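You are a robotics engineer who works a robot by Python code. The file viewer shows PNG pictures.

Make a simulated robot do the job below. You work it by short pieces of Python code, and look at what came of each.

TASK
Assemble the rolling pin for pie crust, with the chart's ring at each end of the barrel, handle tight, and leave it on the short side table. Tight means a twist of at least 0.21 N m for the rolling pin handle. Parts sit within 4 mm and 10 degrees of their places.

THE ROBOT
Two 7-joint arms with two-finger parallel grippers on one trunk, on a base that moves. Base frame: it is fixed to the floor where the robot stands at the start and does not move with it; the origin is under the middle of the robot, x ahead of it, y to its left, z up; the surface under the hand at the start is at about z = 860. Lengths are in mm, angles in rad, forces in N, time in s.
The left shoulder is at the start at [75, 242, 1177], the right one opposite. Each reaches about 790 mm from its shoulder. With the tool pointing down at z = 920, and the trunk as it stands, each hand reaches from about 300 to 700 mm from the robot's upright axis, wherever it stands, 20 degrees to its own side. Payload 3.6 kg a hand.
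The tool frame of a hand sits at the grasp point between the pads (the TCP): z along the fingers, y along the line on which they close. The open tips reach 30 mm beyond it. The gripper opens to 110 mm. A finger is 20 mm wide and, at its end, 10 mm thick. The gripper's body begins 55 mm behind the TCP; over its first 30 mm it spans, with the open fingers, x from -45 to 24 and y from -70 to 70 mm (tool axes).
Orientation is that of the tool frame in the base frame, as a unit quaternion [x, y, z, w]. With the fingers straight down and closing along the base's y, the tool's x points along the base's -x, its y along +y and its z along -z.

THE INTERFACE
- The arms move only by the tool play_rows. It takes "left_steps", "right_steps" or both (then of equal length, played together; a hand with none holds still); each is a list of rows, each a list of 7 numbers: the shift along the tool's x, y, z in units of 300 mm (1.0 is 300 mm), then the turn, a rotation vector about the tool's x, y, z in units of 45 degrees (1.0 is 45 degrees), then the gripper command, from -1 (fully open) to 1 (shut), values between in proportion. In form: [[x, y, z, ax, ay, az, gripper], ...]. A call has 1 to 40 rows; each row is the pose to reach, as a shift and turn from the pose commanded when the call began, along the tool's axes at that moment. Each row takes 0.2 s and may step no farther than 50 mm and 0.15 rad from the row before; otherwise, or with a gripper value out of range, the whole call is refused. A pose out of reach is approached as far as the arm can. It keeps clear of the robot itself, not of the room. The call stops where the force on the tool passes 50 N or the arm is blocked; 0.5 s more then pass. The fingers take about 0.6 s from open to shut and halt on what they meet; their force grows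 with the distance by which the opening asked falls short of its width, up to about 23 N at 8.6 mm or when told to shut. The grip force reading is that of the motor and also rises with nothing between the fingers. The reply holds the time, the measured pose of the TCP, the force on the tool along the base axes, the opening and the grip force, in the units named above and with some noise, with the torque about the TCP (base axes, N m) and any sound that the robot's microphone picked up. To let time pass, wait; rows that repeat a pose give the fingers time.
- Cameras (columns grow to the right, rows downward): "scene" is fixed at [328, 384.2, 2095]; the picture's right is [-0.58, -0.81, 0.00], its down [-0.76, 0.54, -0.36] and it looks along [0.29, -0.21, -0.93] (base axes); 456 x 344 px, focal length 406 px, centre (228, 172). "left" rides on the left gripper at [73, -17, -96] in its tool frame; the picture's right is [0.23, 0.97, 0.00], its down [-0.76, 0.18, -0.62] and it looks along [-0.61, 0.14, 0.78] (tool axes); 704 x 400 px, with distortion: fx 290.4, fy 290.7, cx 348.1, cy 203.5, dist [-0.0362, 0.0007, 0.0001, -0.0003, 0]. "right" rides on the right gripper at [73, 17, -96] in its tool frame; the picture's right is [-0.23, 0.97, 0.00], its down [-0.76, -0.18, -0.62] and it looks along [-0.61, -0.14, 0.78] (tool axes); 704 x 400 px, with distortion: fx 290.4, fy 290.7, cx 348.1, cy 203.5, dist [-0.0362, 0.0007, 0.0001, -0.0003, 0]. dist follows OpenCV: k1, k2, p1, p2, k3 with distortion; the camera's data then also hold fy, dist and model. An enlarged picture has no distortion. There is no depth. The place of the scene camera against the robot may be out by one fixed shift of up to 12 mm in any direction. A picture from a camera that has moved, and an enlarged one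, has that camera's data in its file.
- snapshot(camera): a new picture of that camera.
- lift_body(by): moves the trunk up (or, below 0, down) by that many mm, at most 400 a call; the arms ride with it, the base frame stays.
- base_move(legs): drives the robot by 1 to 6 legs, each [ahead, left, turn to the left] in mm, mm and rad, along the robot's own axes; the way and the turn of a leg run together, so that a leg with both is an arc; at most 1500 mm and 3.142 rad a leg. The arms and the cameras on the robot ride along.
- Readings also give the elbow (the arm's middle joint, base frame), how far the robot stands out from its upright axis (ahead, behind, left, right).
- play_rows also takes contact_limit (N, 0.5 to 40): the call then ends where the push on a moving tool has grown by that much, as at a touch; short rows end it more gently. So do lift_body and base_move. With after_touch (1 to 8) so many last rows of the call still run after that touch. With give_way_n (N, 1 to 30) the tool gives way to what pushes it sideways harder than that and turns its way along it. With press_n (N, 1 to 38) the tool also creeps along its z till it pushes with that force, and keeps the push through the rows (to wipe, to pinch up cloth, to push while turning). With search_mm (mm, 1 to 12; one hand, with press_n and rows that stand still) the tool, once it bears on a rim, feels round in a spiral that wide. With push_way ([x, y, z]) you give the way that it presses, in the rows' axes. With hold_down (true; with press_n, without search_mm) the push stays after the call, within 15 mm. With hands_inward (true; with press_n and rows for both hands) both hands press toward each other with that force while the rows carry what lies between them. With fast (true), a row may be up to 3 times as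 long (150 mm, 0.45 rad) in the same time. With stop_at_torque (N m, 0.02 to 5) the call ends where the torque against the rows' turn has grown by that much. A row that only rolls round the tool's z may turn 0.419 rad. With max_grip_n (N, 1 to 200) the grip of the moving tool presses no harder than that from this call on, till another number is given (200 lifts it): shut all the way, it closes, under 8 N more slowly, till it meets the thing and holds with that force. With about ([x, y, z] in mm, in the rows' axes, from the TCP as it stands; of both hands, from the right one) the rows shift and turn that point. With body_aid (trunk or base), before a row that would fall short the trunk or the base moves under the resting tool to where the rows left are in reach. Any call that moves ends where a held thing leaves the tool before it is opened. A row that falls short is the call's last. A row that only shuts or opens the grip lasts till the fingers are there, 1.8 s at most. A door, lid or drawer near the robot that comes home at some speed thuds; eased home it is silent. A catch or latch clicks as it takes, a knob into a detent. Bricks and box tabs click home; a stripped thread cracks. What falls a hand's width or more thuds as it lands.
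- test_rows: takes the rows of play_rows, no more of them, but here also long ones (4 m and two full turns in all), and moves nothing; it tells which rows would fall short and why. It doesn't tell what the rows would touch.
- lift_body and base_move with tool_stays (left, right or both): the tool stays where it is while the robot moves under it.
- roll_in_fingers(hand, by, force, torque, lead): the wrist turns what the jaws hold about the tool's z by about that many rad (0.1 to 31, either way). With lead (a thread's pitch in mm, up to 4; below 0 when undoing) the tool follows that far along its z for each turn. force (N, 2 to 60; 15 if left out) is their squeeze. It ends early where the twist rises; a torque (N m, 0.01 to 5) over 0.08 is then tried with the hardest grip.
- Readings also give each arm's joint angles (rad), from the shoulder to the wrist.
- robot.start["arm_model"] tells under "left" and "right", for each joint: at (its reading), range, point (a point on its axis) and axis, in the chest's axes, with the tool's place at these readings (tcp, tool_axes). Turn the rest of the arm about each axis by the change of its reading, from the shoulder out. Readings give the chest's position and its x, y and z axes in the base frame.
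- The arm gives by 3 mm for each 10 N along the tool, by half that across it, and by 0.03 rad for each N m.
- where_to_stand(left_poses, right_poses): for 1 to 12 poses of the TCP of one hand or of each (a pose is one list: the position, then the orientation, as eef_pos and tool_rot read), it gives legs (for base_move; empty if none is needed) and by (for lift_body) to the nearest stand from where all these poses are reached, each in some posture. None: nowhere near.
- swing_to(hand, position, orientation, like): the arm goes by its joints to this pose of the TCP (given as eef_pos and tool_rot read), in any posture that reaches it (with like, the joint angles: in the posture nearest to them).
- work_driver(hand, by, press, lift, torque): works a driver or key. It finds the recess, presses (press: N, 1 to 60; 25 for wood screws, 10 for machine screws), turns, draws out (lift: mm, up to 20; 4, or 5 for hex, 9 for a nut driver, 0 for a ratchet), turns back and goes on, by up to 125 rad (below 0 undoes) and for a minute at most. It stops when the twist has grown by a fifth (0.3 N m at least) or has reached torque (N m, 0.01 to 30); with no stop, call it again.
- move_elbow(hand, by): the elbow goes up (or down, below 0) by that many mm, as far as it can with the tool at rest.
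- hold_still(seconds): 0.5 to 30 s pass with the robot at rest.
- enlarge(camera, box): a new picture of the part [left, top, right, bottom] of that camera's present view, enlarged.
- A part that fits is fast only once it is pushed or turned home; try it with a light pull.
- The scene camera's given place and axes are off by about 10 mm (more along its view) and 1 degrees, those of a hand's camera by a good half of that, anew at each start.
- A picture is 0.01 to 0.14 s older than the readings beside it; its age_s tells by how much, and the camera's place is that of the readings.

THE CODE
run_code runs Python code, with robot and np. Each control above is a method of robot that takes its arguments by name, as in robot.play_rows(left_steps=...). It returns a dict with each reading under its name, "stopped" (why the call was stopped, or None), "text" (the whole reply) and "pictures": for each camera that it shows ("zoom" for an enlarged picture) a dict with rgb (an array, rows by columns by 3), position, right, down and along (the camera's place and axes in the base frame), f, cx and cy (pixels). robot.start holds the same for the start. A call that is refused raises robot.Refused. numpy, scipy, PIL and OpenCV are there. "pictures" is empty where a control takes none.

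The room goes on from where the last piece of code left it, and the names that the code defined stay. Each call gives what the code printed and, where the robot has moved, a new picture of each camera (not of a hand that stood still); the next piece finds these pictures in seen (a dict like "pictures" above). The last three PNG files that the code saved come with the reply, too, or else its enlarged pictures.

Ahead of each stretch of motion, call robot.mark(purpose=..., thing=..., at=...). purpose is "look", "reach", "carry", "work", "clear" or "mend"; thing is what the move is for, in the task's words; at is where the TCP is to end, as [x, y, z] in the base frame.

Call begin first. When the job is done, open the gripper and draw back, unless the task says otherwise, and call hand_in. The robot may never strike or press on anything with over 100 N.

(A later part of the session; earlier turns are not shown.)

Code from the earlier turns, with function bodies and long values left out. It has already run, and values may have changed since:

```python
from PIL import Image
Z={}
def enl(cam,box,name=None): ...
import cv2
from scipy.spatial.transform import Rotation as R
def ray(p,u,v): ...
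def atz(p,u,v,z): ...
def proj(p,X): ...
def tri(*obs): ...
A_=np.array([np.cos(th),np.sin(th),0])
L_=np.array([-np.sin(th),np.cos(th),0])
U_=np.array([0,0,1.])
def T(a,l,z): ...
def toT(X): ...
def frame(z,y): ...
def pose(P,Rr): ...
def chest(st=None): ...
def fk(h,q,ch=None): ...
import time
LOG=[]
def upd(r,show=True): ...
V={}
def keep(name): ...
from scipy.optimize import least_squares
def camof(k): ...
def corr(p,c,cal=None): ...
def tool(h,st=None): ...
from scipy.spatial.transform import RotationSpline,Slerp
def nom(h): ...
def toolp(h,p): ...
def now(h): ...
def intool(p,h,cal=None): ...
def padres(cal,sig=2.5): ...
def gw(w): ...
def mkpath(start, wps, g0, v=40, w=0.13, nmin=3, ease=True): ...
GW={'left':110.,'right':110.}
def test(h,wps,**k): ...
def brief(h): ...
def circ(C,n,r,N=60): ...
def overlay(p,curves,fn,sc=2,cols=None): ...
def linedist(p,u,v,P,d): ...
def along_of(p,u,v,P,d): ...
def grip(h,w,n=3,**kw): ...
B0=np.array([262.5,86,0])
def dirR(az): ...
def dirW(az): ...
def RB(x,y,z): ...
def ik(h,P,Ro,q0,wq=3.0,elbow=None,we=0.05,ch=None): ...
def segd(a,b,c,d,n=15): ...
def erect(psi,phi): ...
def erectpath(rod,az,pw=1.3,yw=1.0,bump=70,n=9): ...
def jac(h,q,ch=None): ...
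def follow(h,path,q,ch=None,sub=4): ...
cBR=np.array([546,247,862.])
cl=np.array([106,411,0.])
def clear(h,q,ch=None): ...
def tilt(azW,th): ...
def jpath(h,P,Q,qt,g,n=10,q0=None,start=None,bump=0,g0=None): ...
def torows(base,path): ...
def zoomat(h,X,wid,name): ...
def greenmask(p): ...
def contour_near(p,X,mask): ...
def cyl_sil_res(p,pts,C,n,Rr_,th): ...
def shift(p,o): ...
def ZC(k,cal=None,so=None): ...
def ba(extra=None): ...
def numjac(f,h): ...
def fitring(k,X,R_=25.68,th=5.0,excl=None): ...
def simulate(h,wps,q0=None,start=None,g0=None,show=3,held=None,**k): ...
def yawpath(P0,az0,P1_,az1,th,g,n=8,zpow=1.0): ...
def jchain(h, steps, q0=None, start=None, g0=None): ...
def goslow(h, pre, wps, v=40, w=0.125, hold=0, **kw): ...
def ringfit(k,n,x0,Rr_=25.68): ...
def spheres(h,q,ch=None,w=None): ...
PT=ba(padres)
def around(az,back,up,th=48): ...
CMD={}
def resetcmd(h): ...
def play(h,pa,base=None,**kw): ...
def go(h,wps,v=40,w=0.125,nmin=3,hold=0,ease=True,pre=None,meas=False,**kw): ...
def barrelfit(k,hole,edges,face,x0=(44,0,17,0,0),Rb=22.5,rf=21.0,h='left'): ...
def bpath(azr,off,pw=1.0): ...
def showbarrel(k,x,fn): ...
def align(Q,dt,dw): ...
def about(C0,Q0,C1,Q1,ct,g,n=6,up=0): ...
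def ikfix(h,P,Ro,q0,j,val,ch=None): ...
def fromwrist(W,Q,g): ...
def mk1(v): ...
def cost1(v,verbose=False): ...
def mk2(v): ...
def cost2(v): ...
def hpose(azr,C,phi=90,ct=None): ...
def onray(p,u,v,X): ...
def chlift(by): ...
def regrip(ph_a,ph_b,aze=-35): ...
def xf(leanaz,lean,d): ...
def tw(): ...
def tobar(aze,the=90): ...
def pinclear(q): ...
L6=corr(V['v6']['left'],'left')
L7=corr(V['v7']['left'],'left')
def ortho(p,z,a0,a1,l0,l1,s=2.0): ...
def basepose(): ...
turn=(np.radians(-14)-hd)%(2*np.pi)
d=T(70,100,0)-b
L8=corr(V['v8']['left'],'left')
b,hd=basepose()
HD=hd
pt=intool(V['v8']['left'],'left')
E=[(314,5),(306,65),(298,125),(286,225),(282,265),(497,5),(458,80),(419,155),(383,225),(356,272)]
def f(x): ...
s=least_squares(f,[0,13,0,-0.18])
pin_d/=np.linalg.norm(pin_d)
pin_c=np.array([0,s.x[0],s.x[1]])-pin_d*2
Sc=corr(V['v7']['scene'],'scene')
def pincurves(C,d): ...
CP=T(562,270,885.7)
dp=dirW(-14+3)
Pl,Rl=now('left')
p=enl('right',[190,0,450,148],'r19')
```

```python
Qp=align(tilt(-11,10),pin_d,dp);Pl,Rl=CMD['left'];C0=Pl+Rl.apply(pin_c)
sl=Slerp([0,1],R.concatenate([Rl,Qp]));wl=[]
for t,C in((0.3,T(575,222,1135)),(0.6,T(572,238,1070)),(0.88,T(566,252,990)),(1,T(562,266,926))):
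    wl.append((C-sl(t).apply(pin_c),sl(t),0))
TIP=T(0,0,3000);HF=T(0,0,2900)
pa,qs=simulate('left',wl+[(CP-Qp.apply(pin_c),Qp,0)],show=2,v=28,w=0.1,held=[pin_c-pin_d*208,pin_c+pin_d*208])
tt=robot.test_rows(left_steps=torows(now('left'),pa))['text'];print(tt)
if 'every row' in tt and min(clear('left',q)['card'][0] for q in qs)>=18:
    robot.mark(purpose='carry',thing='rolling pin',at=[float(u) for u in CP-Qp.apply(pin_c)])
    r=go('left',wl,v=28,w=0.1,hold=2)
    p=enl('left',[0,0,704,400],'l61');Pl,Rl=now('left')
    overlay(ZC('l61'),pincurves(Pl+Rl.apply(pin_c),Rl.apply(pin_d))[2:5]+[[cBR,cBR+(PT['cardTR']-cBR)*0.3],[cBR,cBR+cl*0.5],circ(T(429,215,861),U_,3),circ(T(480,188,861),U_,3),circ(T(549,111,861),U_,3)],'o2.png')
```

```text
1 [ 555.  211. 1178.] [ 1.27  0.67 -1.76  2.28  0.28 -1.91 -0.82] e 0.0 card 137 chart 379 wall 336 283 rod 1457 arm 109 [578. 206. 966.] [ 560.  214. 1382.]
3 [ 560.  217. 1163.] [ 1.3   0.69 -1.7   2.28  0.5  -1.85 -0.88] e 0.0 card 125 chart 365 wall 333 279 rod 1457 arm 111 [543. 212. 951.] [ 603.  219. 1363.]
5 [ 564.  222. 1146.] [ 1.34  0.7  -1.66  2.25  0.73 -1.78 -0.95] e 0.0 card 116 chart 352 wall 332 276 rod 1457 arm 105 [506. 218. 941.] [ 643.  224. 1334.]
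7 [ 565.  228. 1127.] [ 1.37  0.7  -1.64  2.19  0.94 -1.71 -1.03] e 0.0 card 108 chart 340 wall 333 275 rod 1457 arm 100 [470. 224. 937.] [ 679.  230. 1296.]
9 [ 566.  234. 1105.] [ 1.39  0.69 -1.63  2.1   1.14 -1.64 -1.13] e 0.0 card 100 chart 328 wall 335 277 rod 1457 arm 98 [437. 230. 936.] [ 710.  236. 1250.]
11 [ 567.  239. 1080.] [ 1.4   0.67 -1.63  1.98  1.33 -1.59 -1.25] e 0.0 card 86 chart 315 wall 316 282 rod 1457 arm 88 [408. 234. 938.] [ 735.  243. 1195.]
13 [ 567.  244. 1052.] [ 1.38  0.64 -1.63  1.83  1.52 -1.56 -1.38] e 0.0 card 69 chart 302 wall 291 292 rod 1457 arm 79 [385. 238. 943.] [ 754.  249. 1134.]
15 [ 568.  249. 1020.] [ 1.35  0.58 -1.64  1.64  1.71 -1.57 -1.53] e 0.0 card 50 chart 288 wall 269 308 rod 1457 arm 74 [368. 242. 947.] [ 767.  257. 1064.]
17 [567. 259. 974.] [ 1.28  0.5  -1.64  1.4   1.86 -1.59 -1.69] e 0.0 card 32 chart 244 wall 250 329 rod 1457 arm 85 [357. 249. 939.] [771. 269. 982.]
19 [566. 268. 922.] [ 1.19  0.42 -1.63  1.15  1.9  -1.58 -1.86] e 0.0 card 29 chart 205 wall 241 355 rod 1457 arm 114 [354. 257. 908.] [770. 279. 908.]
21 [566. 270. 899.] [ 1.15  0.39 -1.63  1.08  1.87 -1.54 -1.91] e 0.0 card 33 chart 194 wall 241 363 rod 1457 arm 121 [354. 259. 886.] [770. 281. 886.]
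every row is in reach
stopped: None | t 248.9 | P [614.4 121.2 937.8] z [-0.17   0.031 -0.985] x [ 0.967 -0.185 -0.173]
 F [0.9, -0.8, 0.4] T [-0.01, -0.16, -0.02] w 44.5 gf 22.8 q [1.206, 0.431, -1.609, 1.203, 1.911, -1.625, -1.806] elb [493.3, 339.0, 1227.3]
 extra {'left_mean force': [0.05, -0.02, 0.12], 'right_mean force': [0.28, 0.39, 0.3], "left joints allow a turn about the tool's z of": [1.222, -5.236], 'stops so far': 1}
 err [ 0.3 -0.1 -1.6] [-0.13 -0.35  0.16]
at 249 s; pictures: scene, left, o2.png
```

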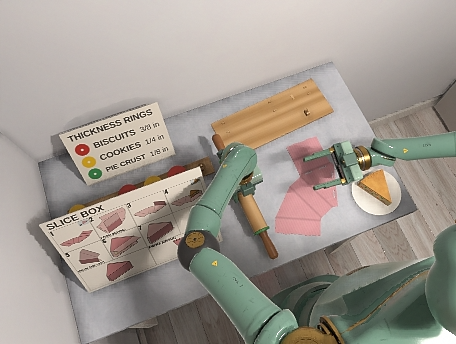

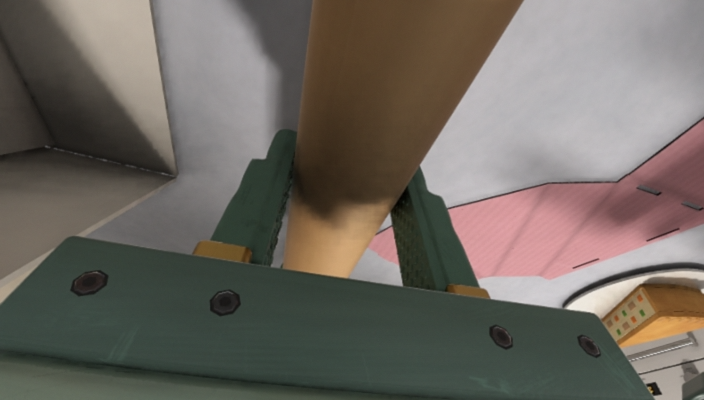

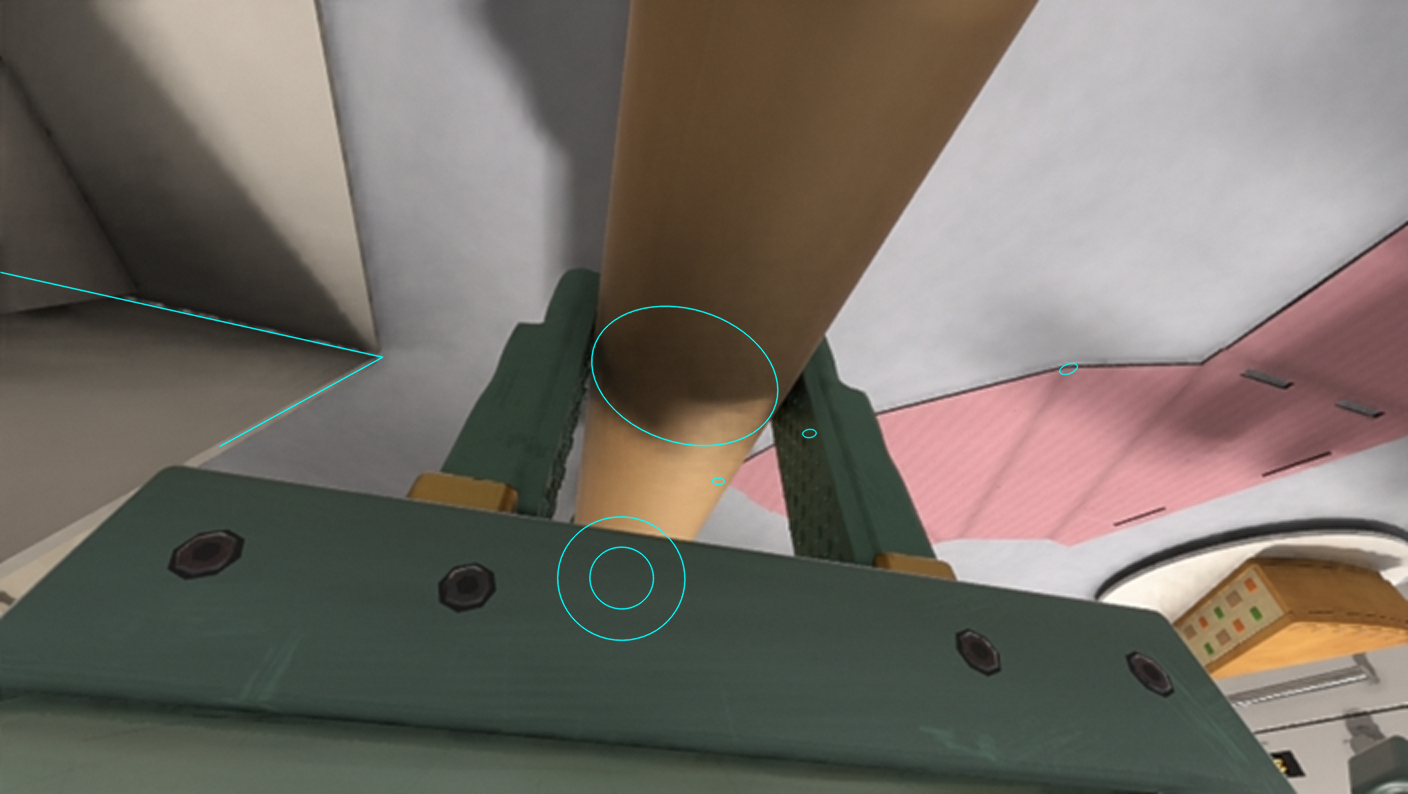

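```python
def pinfit(name):
    p=enl('left',[200,0,620,280],name);pt=intool(p,'left');im=cv2.GaussianBlur(p['rgb'],(0,0),0.7).astype(float)
    m=((im[...,0]-im[...,2])/(im[...,0]+im[...,2]+10)>0.14)&(im[...,1]-im[...,2]>8);E=[]
    for v in range(8,p['rgb'].shape[0]-25,12):
        xs=np.where(m[v])[0]
        if len(xs)<20: continue
        seg=max(np.split(xs,np.where(np.diff(xs)>1)[0]+1),key=len);E+=[(seg[0],v+0.5),(seg[-1]+1,v+0.5)]
    def f(x):
        C=np.array([0,x[0],x[1]]);d=np.array([1,x[2],x[3]]);d/=np.linalg.norm(d);return [abs(linedist(pt,u,v,C,d))-22.5 for u,v in E]
    s=least_squares(f,[0,13,0,-0.25],loss='cauchy',f_scale=0.3);print(s.x,np.median(np.abs(s.fun)),np.degrees(np.arctan(s.x[3])))
    d=np.array([1,s.x[2],s.x[3]]);d/=np.linalg.norm(d);return np.array([0,s.x[0],s.x[1]])-d*2,d
pin_c,pin_d=pinfit('l62');Pl,Rl=now('left');C=Pl+Rl.apply(pin_c);d=Rl.apply(pin_d)
print(toT(C),d,'near end',toT(C-d*200),'far',toT(C+d*200))
time.sleep(1);pinfit('l63')
p=zoomat('scene',C,160,'s22');overlay(ZC('s22'),pincurves(C,d),'s.png')
```

```text
[ 0.487 12.954  0.001 -0.298] 0.08603206653609874 -16.617509123791017
[562.607 265.547 924.788] [ 0.975 -0.187  0.116] near end [364.267 254.613 901.516] far [760.947 276.48  948.061]
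[ 0.45  12.842  0.001 -0.296] 0.08728572291875913 -16.48877223247182
at 249 s; pictures: s.png
```

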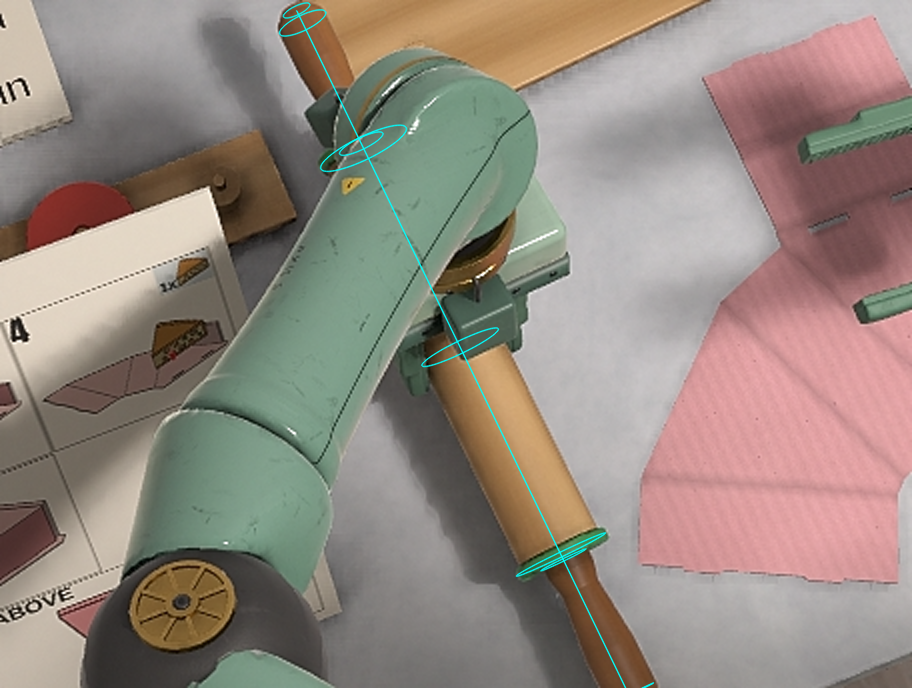

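```python
Qp=align(Rl,pin_d,dp);CP=T(562,267,885.7)
wl=[(CP+U_*16-Qp.apply(pin_c),Qp,0),(CP-U_*7-Qp.apply(pin_c),Qp,0)]
pa,qs=simulate('left',wl,show=3,v=4,w=0.025)
if min(clear('left',q)['card'][0] for q in qs)>=15:
    pre=mkpath(now('left'),wl[:1],0,v=5,w=0.03,ease=False)
    r=go('left',wl[1:],pre=pre,v=2,ease=False,meas=True,contact_limit=4.5)
    pin_c,pin_d=pinfit('l64');Pl,Rl=now('left');C=Pl+Rl.apply(pin_c);d=Rl.apply(pin_d)
    print(toT(C),d,'near ring',toT(C-d*121),'far ring',toT(C+d*121))
    p=zoomat('scene',C,160,'s23')
```

```text
2 [567. 267. 929.] [ 1.19  0.4  -1.6   1.13  1.95 -1.64 -1.85] e 0.0 card 29 chart 204 wall 237 358 rod 1457 arm 110
5 [568. 268. 918.] [ 1.17  0.35 -1.6   1.    2.   -1.68 -1.92] e 0.0 card 34 chart 192 wall 232 374 rod 1457 arm 118
8 [568. 268. 906.] [ 1.15  0.32 -1.59  0.93  2.   -1.68 -1.96] e 0.0 card 33 chart 185 wall 231 384 rod 1457 arm 125
11 [568. 268. 894.] [ 1.13  0.29 -1.59  0.88  1.99 -1.65 -2.  ] e 0.0 card 32 chart 181 wall 231 392 rod 1457 arm 123
13 [568. 268. 891.] [ 1.12  0.29 -1.59  0.86  1.98 -1.65 -2.01] e 0.0 card 32 chart 179 wall 231 394 rod 1457 arm 122
stopped: stopped in row 17 (left hand): the force on the tool changed by as much as was asked; the commanded pose now lies on the row's line, as far along as the tool got | t 253.2 | P [616.4 122.4 894.8] z [-0.283  0.055 -0.958] x [ 0.94  -0.182 -0.288]
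 F [-0.9, 1.8, 2.1] T [0.06, 0.2, 0.03] w 44.5 gf 22.5 q [1.127, 0.29, -1.578, 0.873, 1.986, -1.67, -1.991] elb [482.1, 296.5, 1201.3]
 extra {"left joints allow a turn about the tool's z of": [1.047, -5.236], 'stops so far': 1, 'stopped in row 17 (left hand)': "the force on the tool changed by as much as was asked; the commanded pose now lies on the row's line, as far along as the tool got"}
 err [ 0.8 -0.1  3.7] [0.09 0.13 0.01]
[ 0.493 12.983  0.    -0.303] 0.07409372979662265 -16.840008189761686
[562.72  267.085 882.369] [ 0.982 -0.19   0.001] near ring [441.889 260.699 882.201] far ring [683.551 273.47  882.537]
at 253 s; pictures: scene, left, 736_zoom.png, 739_zoom.png
```

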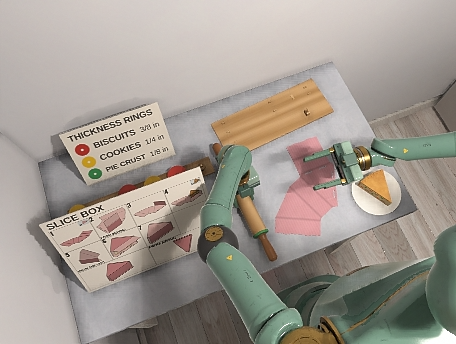

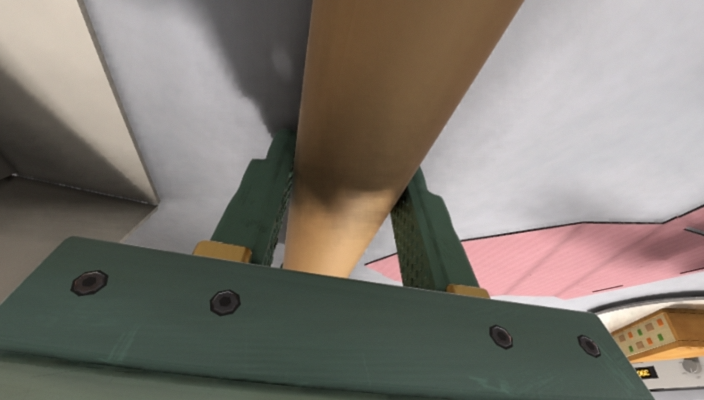

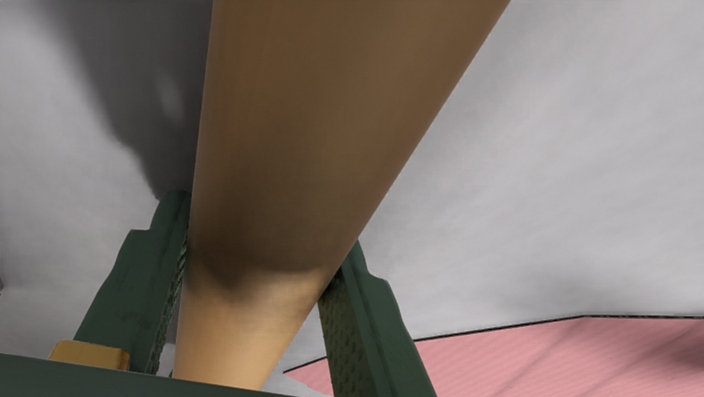

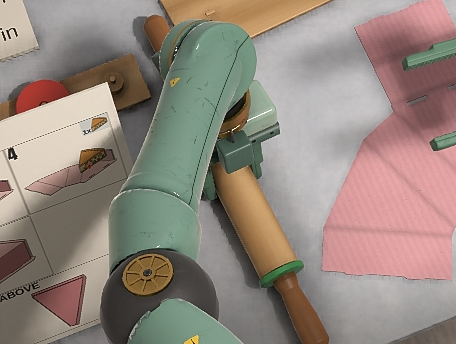

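```python
robot.mark(purpose='clear',thing='rolling pin',at=[float(u) for u in T(575,245,1100)])
r=upd(robot.play_rows(left_steps=[[0,0,0,0,0,0,gw(w)] for w in(39,42,45,48,54,62,66,66,66)]),False);GW['left']=66;brief('left');resetcmd('left')
c_,d_=pinfit('l65');Pl,Rl=now('left');print(toT(Pl+Rl.apply(c_)),Rl.apply(d_))
time.sleep(2);c_,d_=pinfit('l66');print(toT(Pl+Rl.apply(c_)))
```

```text
stopped: None | t 256.1 | P [615.6 121.7 893.5] z [-0.287  0.055 -0.956] x [ 0.939 -0.181 -0.292]
 F [-0.7, -0.4, 0.1] T [-0.01, -0.02, -0.02] w 66.3 gf 0.1 q [1.124, 0.284, -1.574, 0.859, 1.984, -1.67, -1.998] elb [482.1, 294.6, 1198.4]
 extra {'left_mean force': [-0.12, 0.06, 0.33], 'right_mean force': [0.12, 0.09, 0.11], "left joints allow a turn about the tool's z of": [1.047, -5.236], 'stops so far': 1}
[ 1.029 11.955  0.002 -0.304] 0.06580682433850527 -16.910718547345972
[562.427 265.706 882.039] [ 0.982 -0.191 -0.001]
[ 1.004 11.873  0.003 -0.303] 0.07031707095433148 -16.876731878974162
[562.45  265.733 882.119]
at 256 s; pictures: scene, left, 744_zoom.png, 746_zoom.png
```

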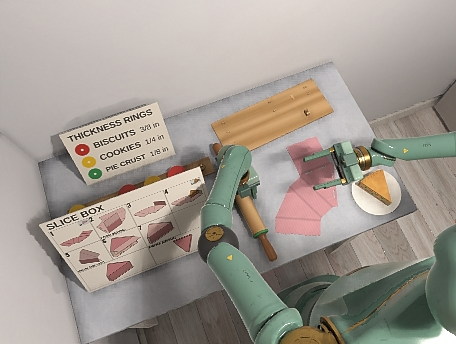

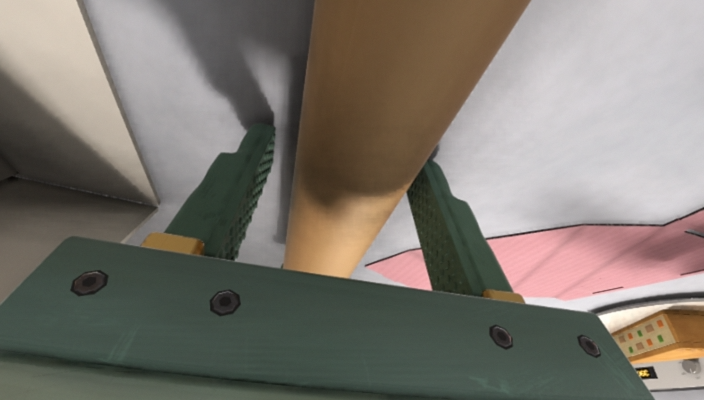

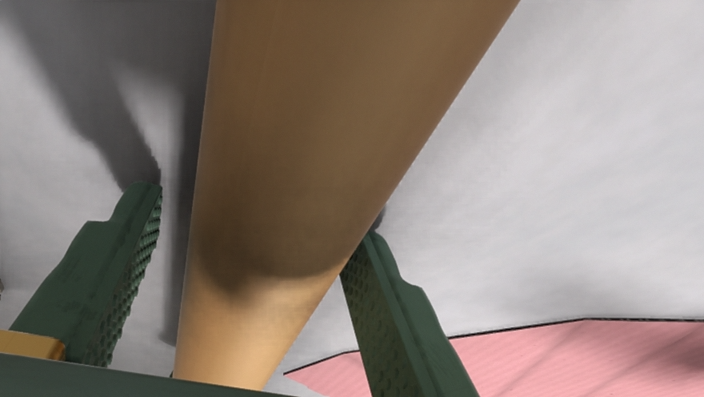

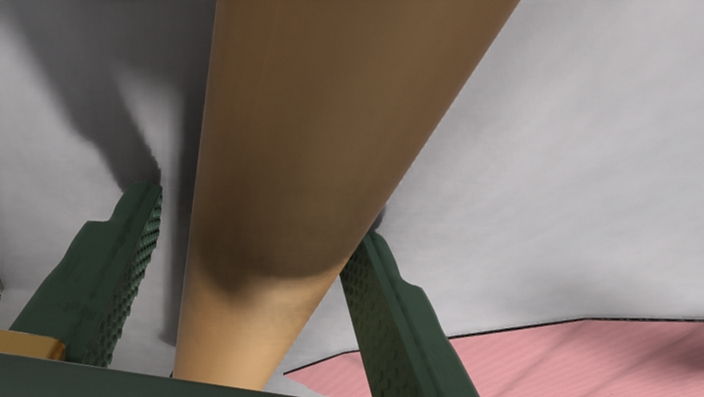

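```python
Pl,Rl=CMD['left']
wl=[(Pl+U_*55-L_*2,Rl,72),(T(555,245,1030),tilt(-11,5),90),(T(530,235,1140),tilt(-11,36),100)]
pa,qs=simulate('left',wl,show=2,v=30);tt=robot.test_rows(left_steps=torows(now('left'),pa))['text'];print(tt)
if 'every row' in tt and min(clear('left',q)['card'][0] for q in qs)>=18:
    robot.mark(purpose='clear',thing='rolling pin',at=[float(u) for u in wl[-1][0]])
    r=go('left',wl,v=30)
    C=T(562.4,265.7,882.1)
    p=zoomat('left',C+dp*135,118,'l67');p=zoomat('left',C-dp*135,118,'l68');p=zoomat('scene',C,200,'s24')
```

```text
1 [568. 266. 929.] [ 1.18  0.34 -1.58  1.    2.04 -1.74 -1.89] e 0.0 card 33 chart 195 wall 230 376 rod 1457 arm 112
3 [564. 257. 986.] [ 1.28  0.49 -1.6   1.38  1.93 -1.69 -1.66] e 0.0 card 35 chart 247 wall 248 333 rod 1457 arm 81
5 [ 553.  244. 1039.] [ 1.37  0.59 -1.62  1.74  1.71 -1.66 -1.39] e 0.0 card 70 chart 307 wall 287 304 rod 1457 arm 72
7 [ 541.  239. 1092.] [ 1.45  0.65 -1.63  2.02  1.52 -1.73 -1.13] e 0.0 card 89 chart 339 wall 330 287 rod 1457 arm 89
9 [ 531.  235. 1134.] [ 1.52  0.67 -1.65  2.2   1.41 -1.85 -0.93] e 0.0 card 104 chart 366 wall 367 282 rod 1457 arm 95
10 [ 530.  235. 1140.] [ 1.52  0.67 -1.66  2.22  1.4  -1.87 -0.9 ] e 0.0 card 107 chart 370 wall 371 282 rod 1457 arm 97
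every row is in reach
stopped: None | t 259.0 | P [ 568.5  101.  1140.6] z [ 0.577 -0.119 -0.808] x [ 0.793 -0.156  0.589]
 F [0.1, 0.5, 0.0] T [-0.04, -0.02, 0.01] w 98.4 gf 0.0 q [1.522, 0.675, -1.656, 2.232, 1.391, -1.868, -0.897] elb [495.9, 407.5, 1321.5]
 extra {"left joints allow a turn about the tool's z of": [2.094, -4.014], 'stops so far': 1}
 err [-2.6  1.2  0.6] [-0.24 -0.05 -0.32]
at 259 s; pictures: scene, left, 755_zoom.png, 757_zoom.png, 759_zoom.png
```

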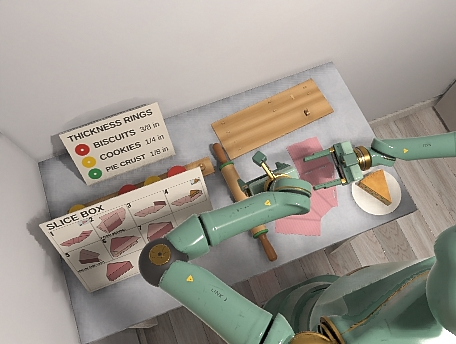

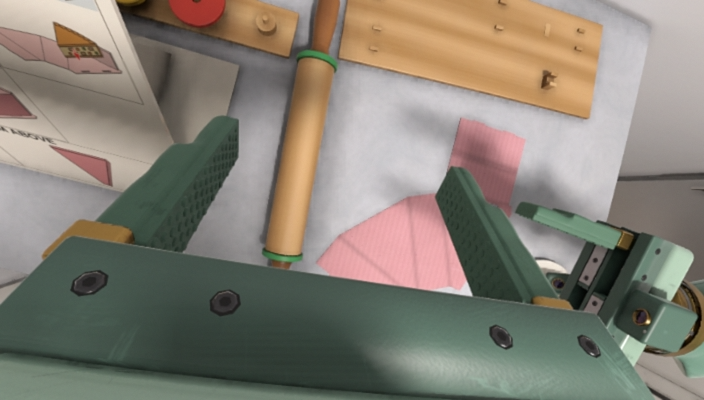

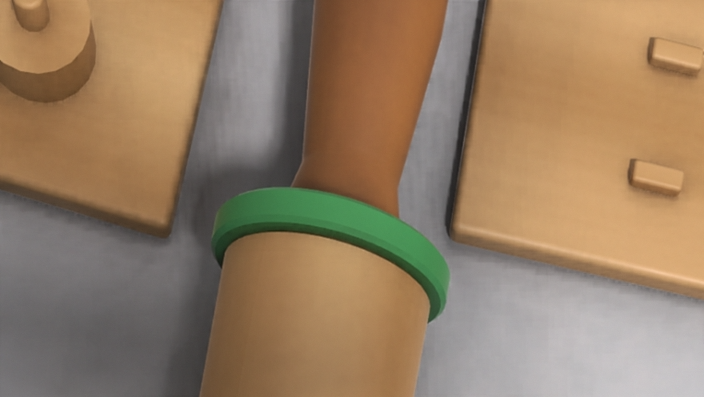

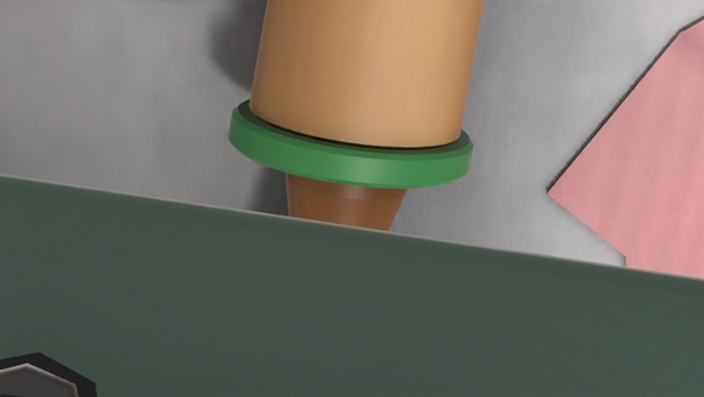

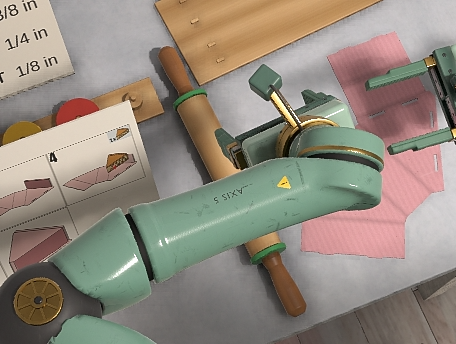

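```python
p=zoomat('scene',C+dp*160,76,'s25');p=zoomat('scene',C-dp*160,76,'s26')
def extent(k,sgn):
    p=ZC(k);ss=np.arange(100,230,0.25);Cc=C+U_*3.6
    uv=np.array([proj(p,Cc+dp*sgn*s_) for s_ in ss]).astype(np.float32)
    c=cv2.remap(p['rgb'],uv[None,:,0],uv[None,:,1],cv2.INTER_LINEAR)[0].astype(float)
    g=ss[(c[:,1]-c[:,0])>12];b=ss[(c[:,0]-c[:,2])>22];print(k,'green',g.min(),g.max(),'handle end',b.max())
extent('s25',1);extent('s26',-1)
print([ (l.get('time_s'),{k:v for k,v in l.items() if 'sound' in k or 'heard' in k}) for l in LOG if any('sound' in k or 'heard' in k for k in l)])
print(sorted({k for l in LOG for k in l}-set(robot.start)))
```

```text
s25 green 123.75 131.75 handle end 210.75
s26 green 115.0 123.5 handle end 211.25
[]
['fingers rolled', 'left hand out of reach, approached as far as the arm can', "left joints allow a turn about the tool's z of", 'left_mean force', "right joints allow a turn about the tool's z of", 'right_mean force', 'stopped in row 14 (left hand)', 'stopped in row 17 (left hand)', 'stopped in row 6 (left hand)', 'stops so far', 'strokes']
at 259 s; pictures: 762_zoom.png, 764_zoom.png
```

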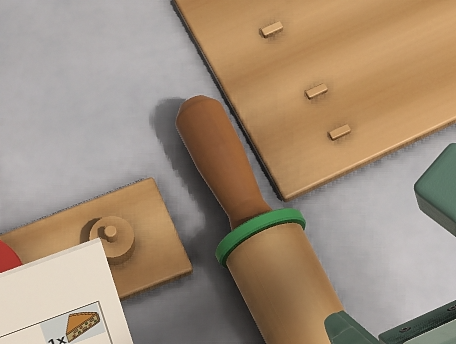

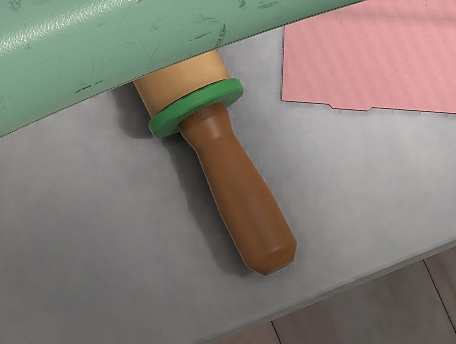

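Request:
hand_in()

```text
Handed in.
```

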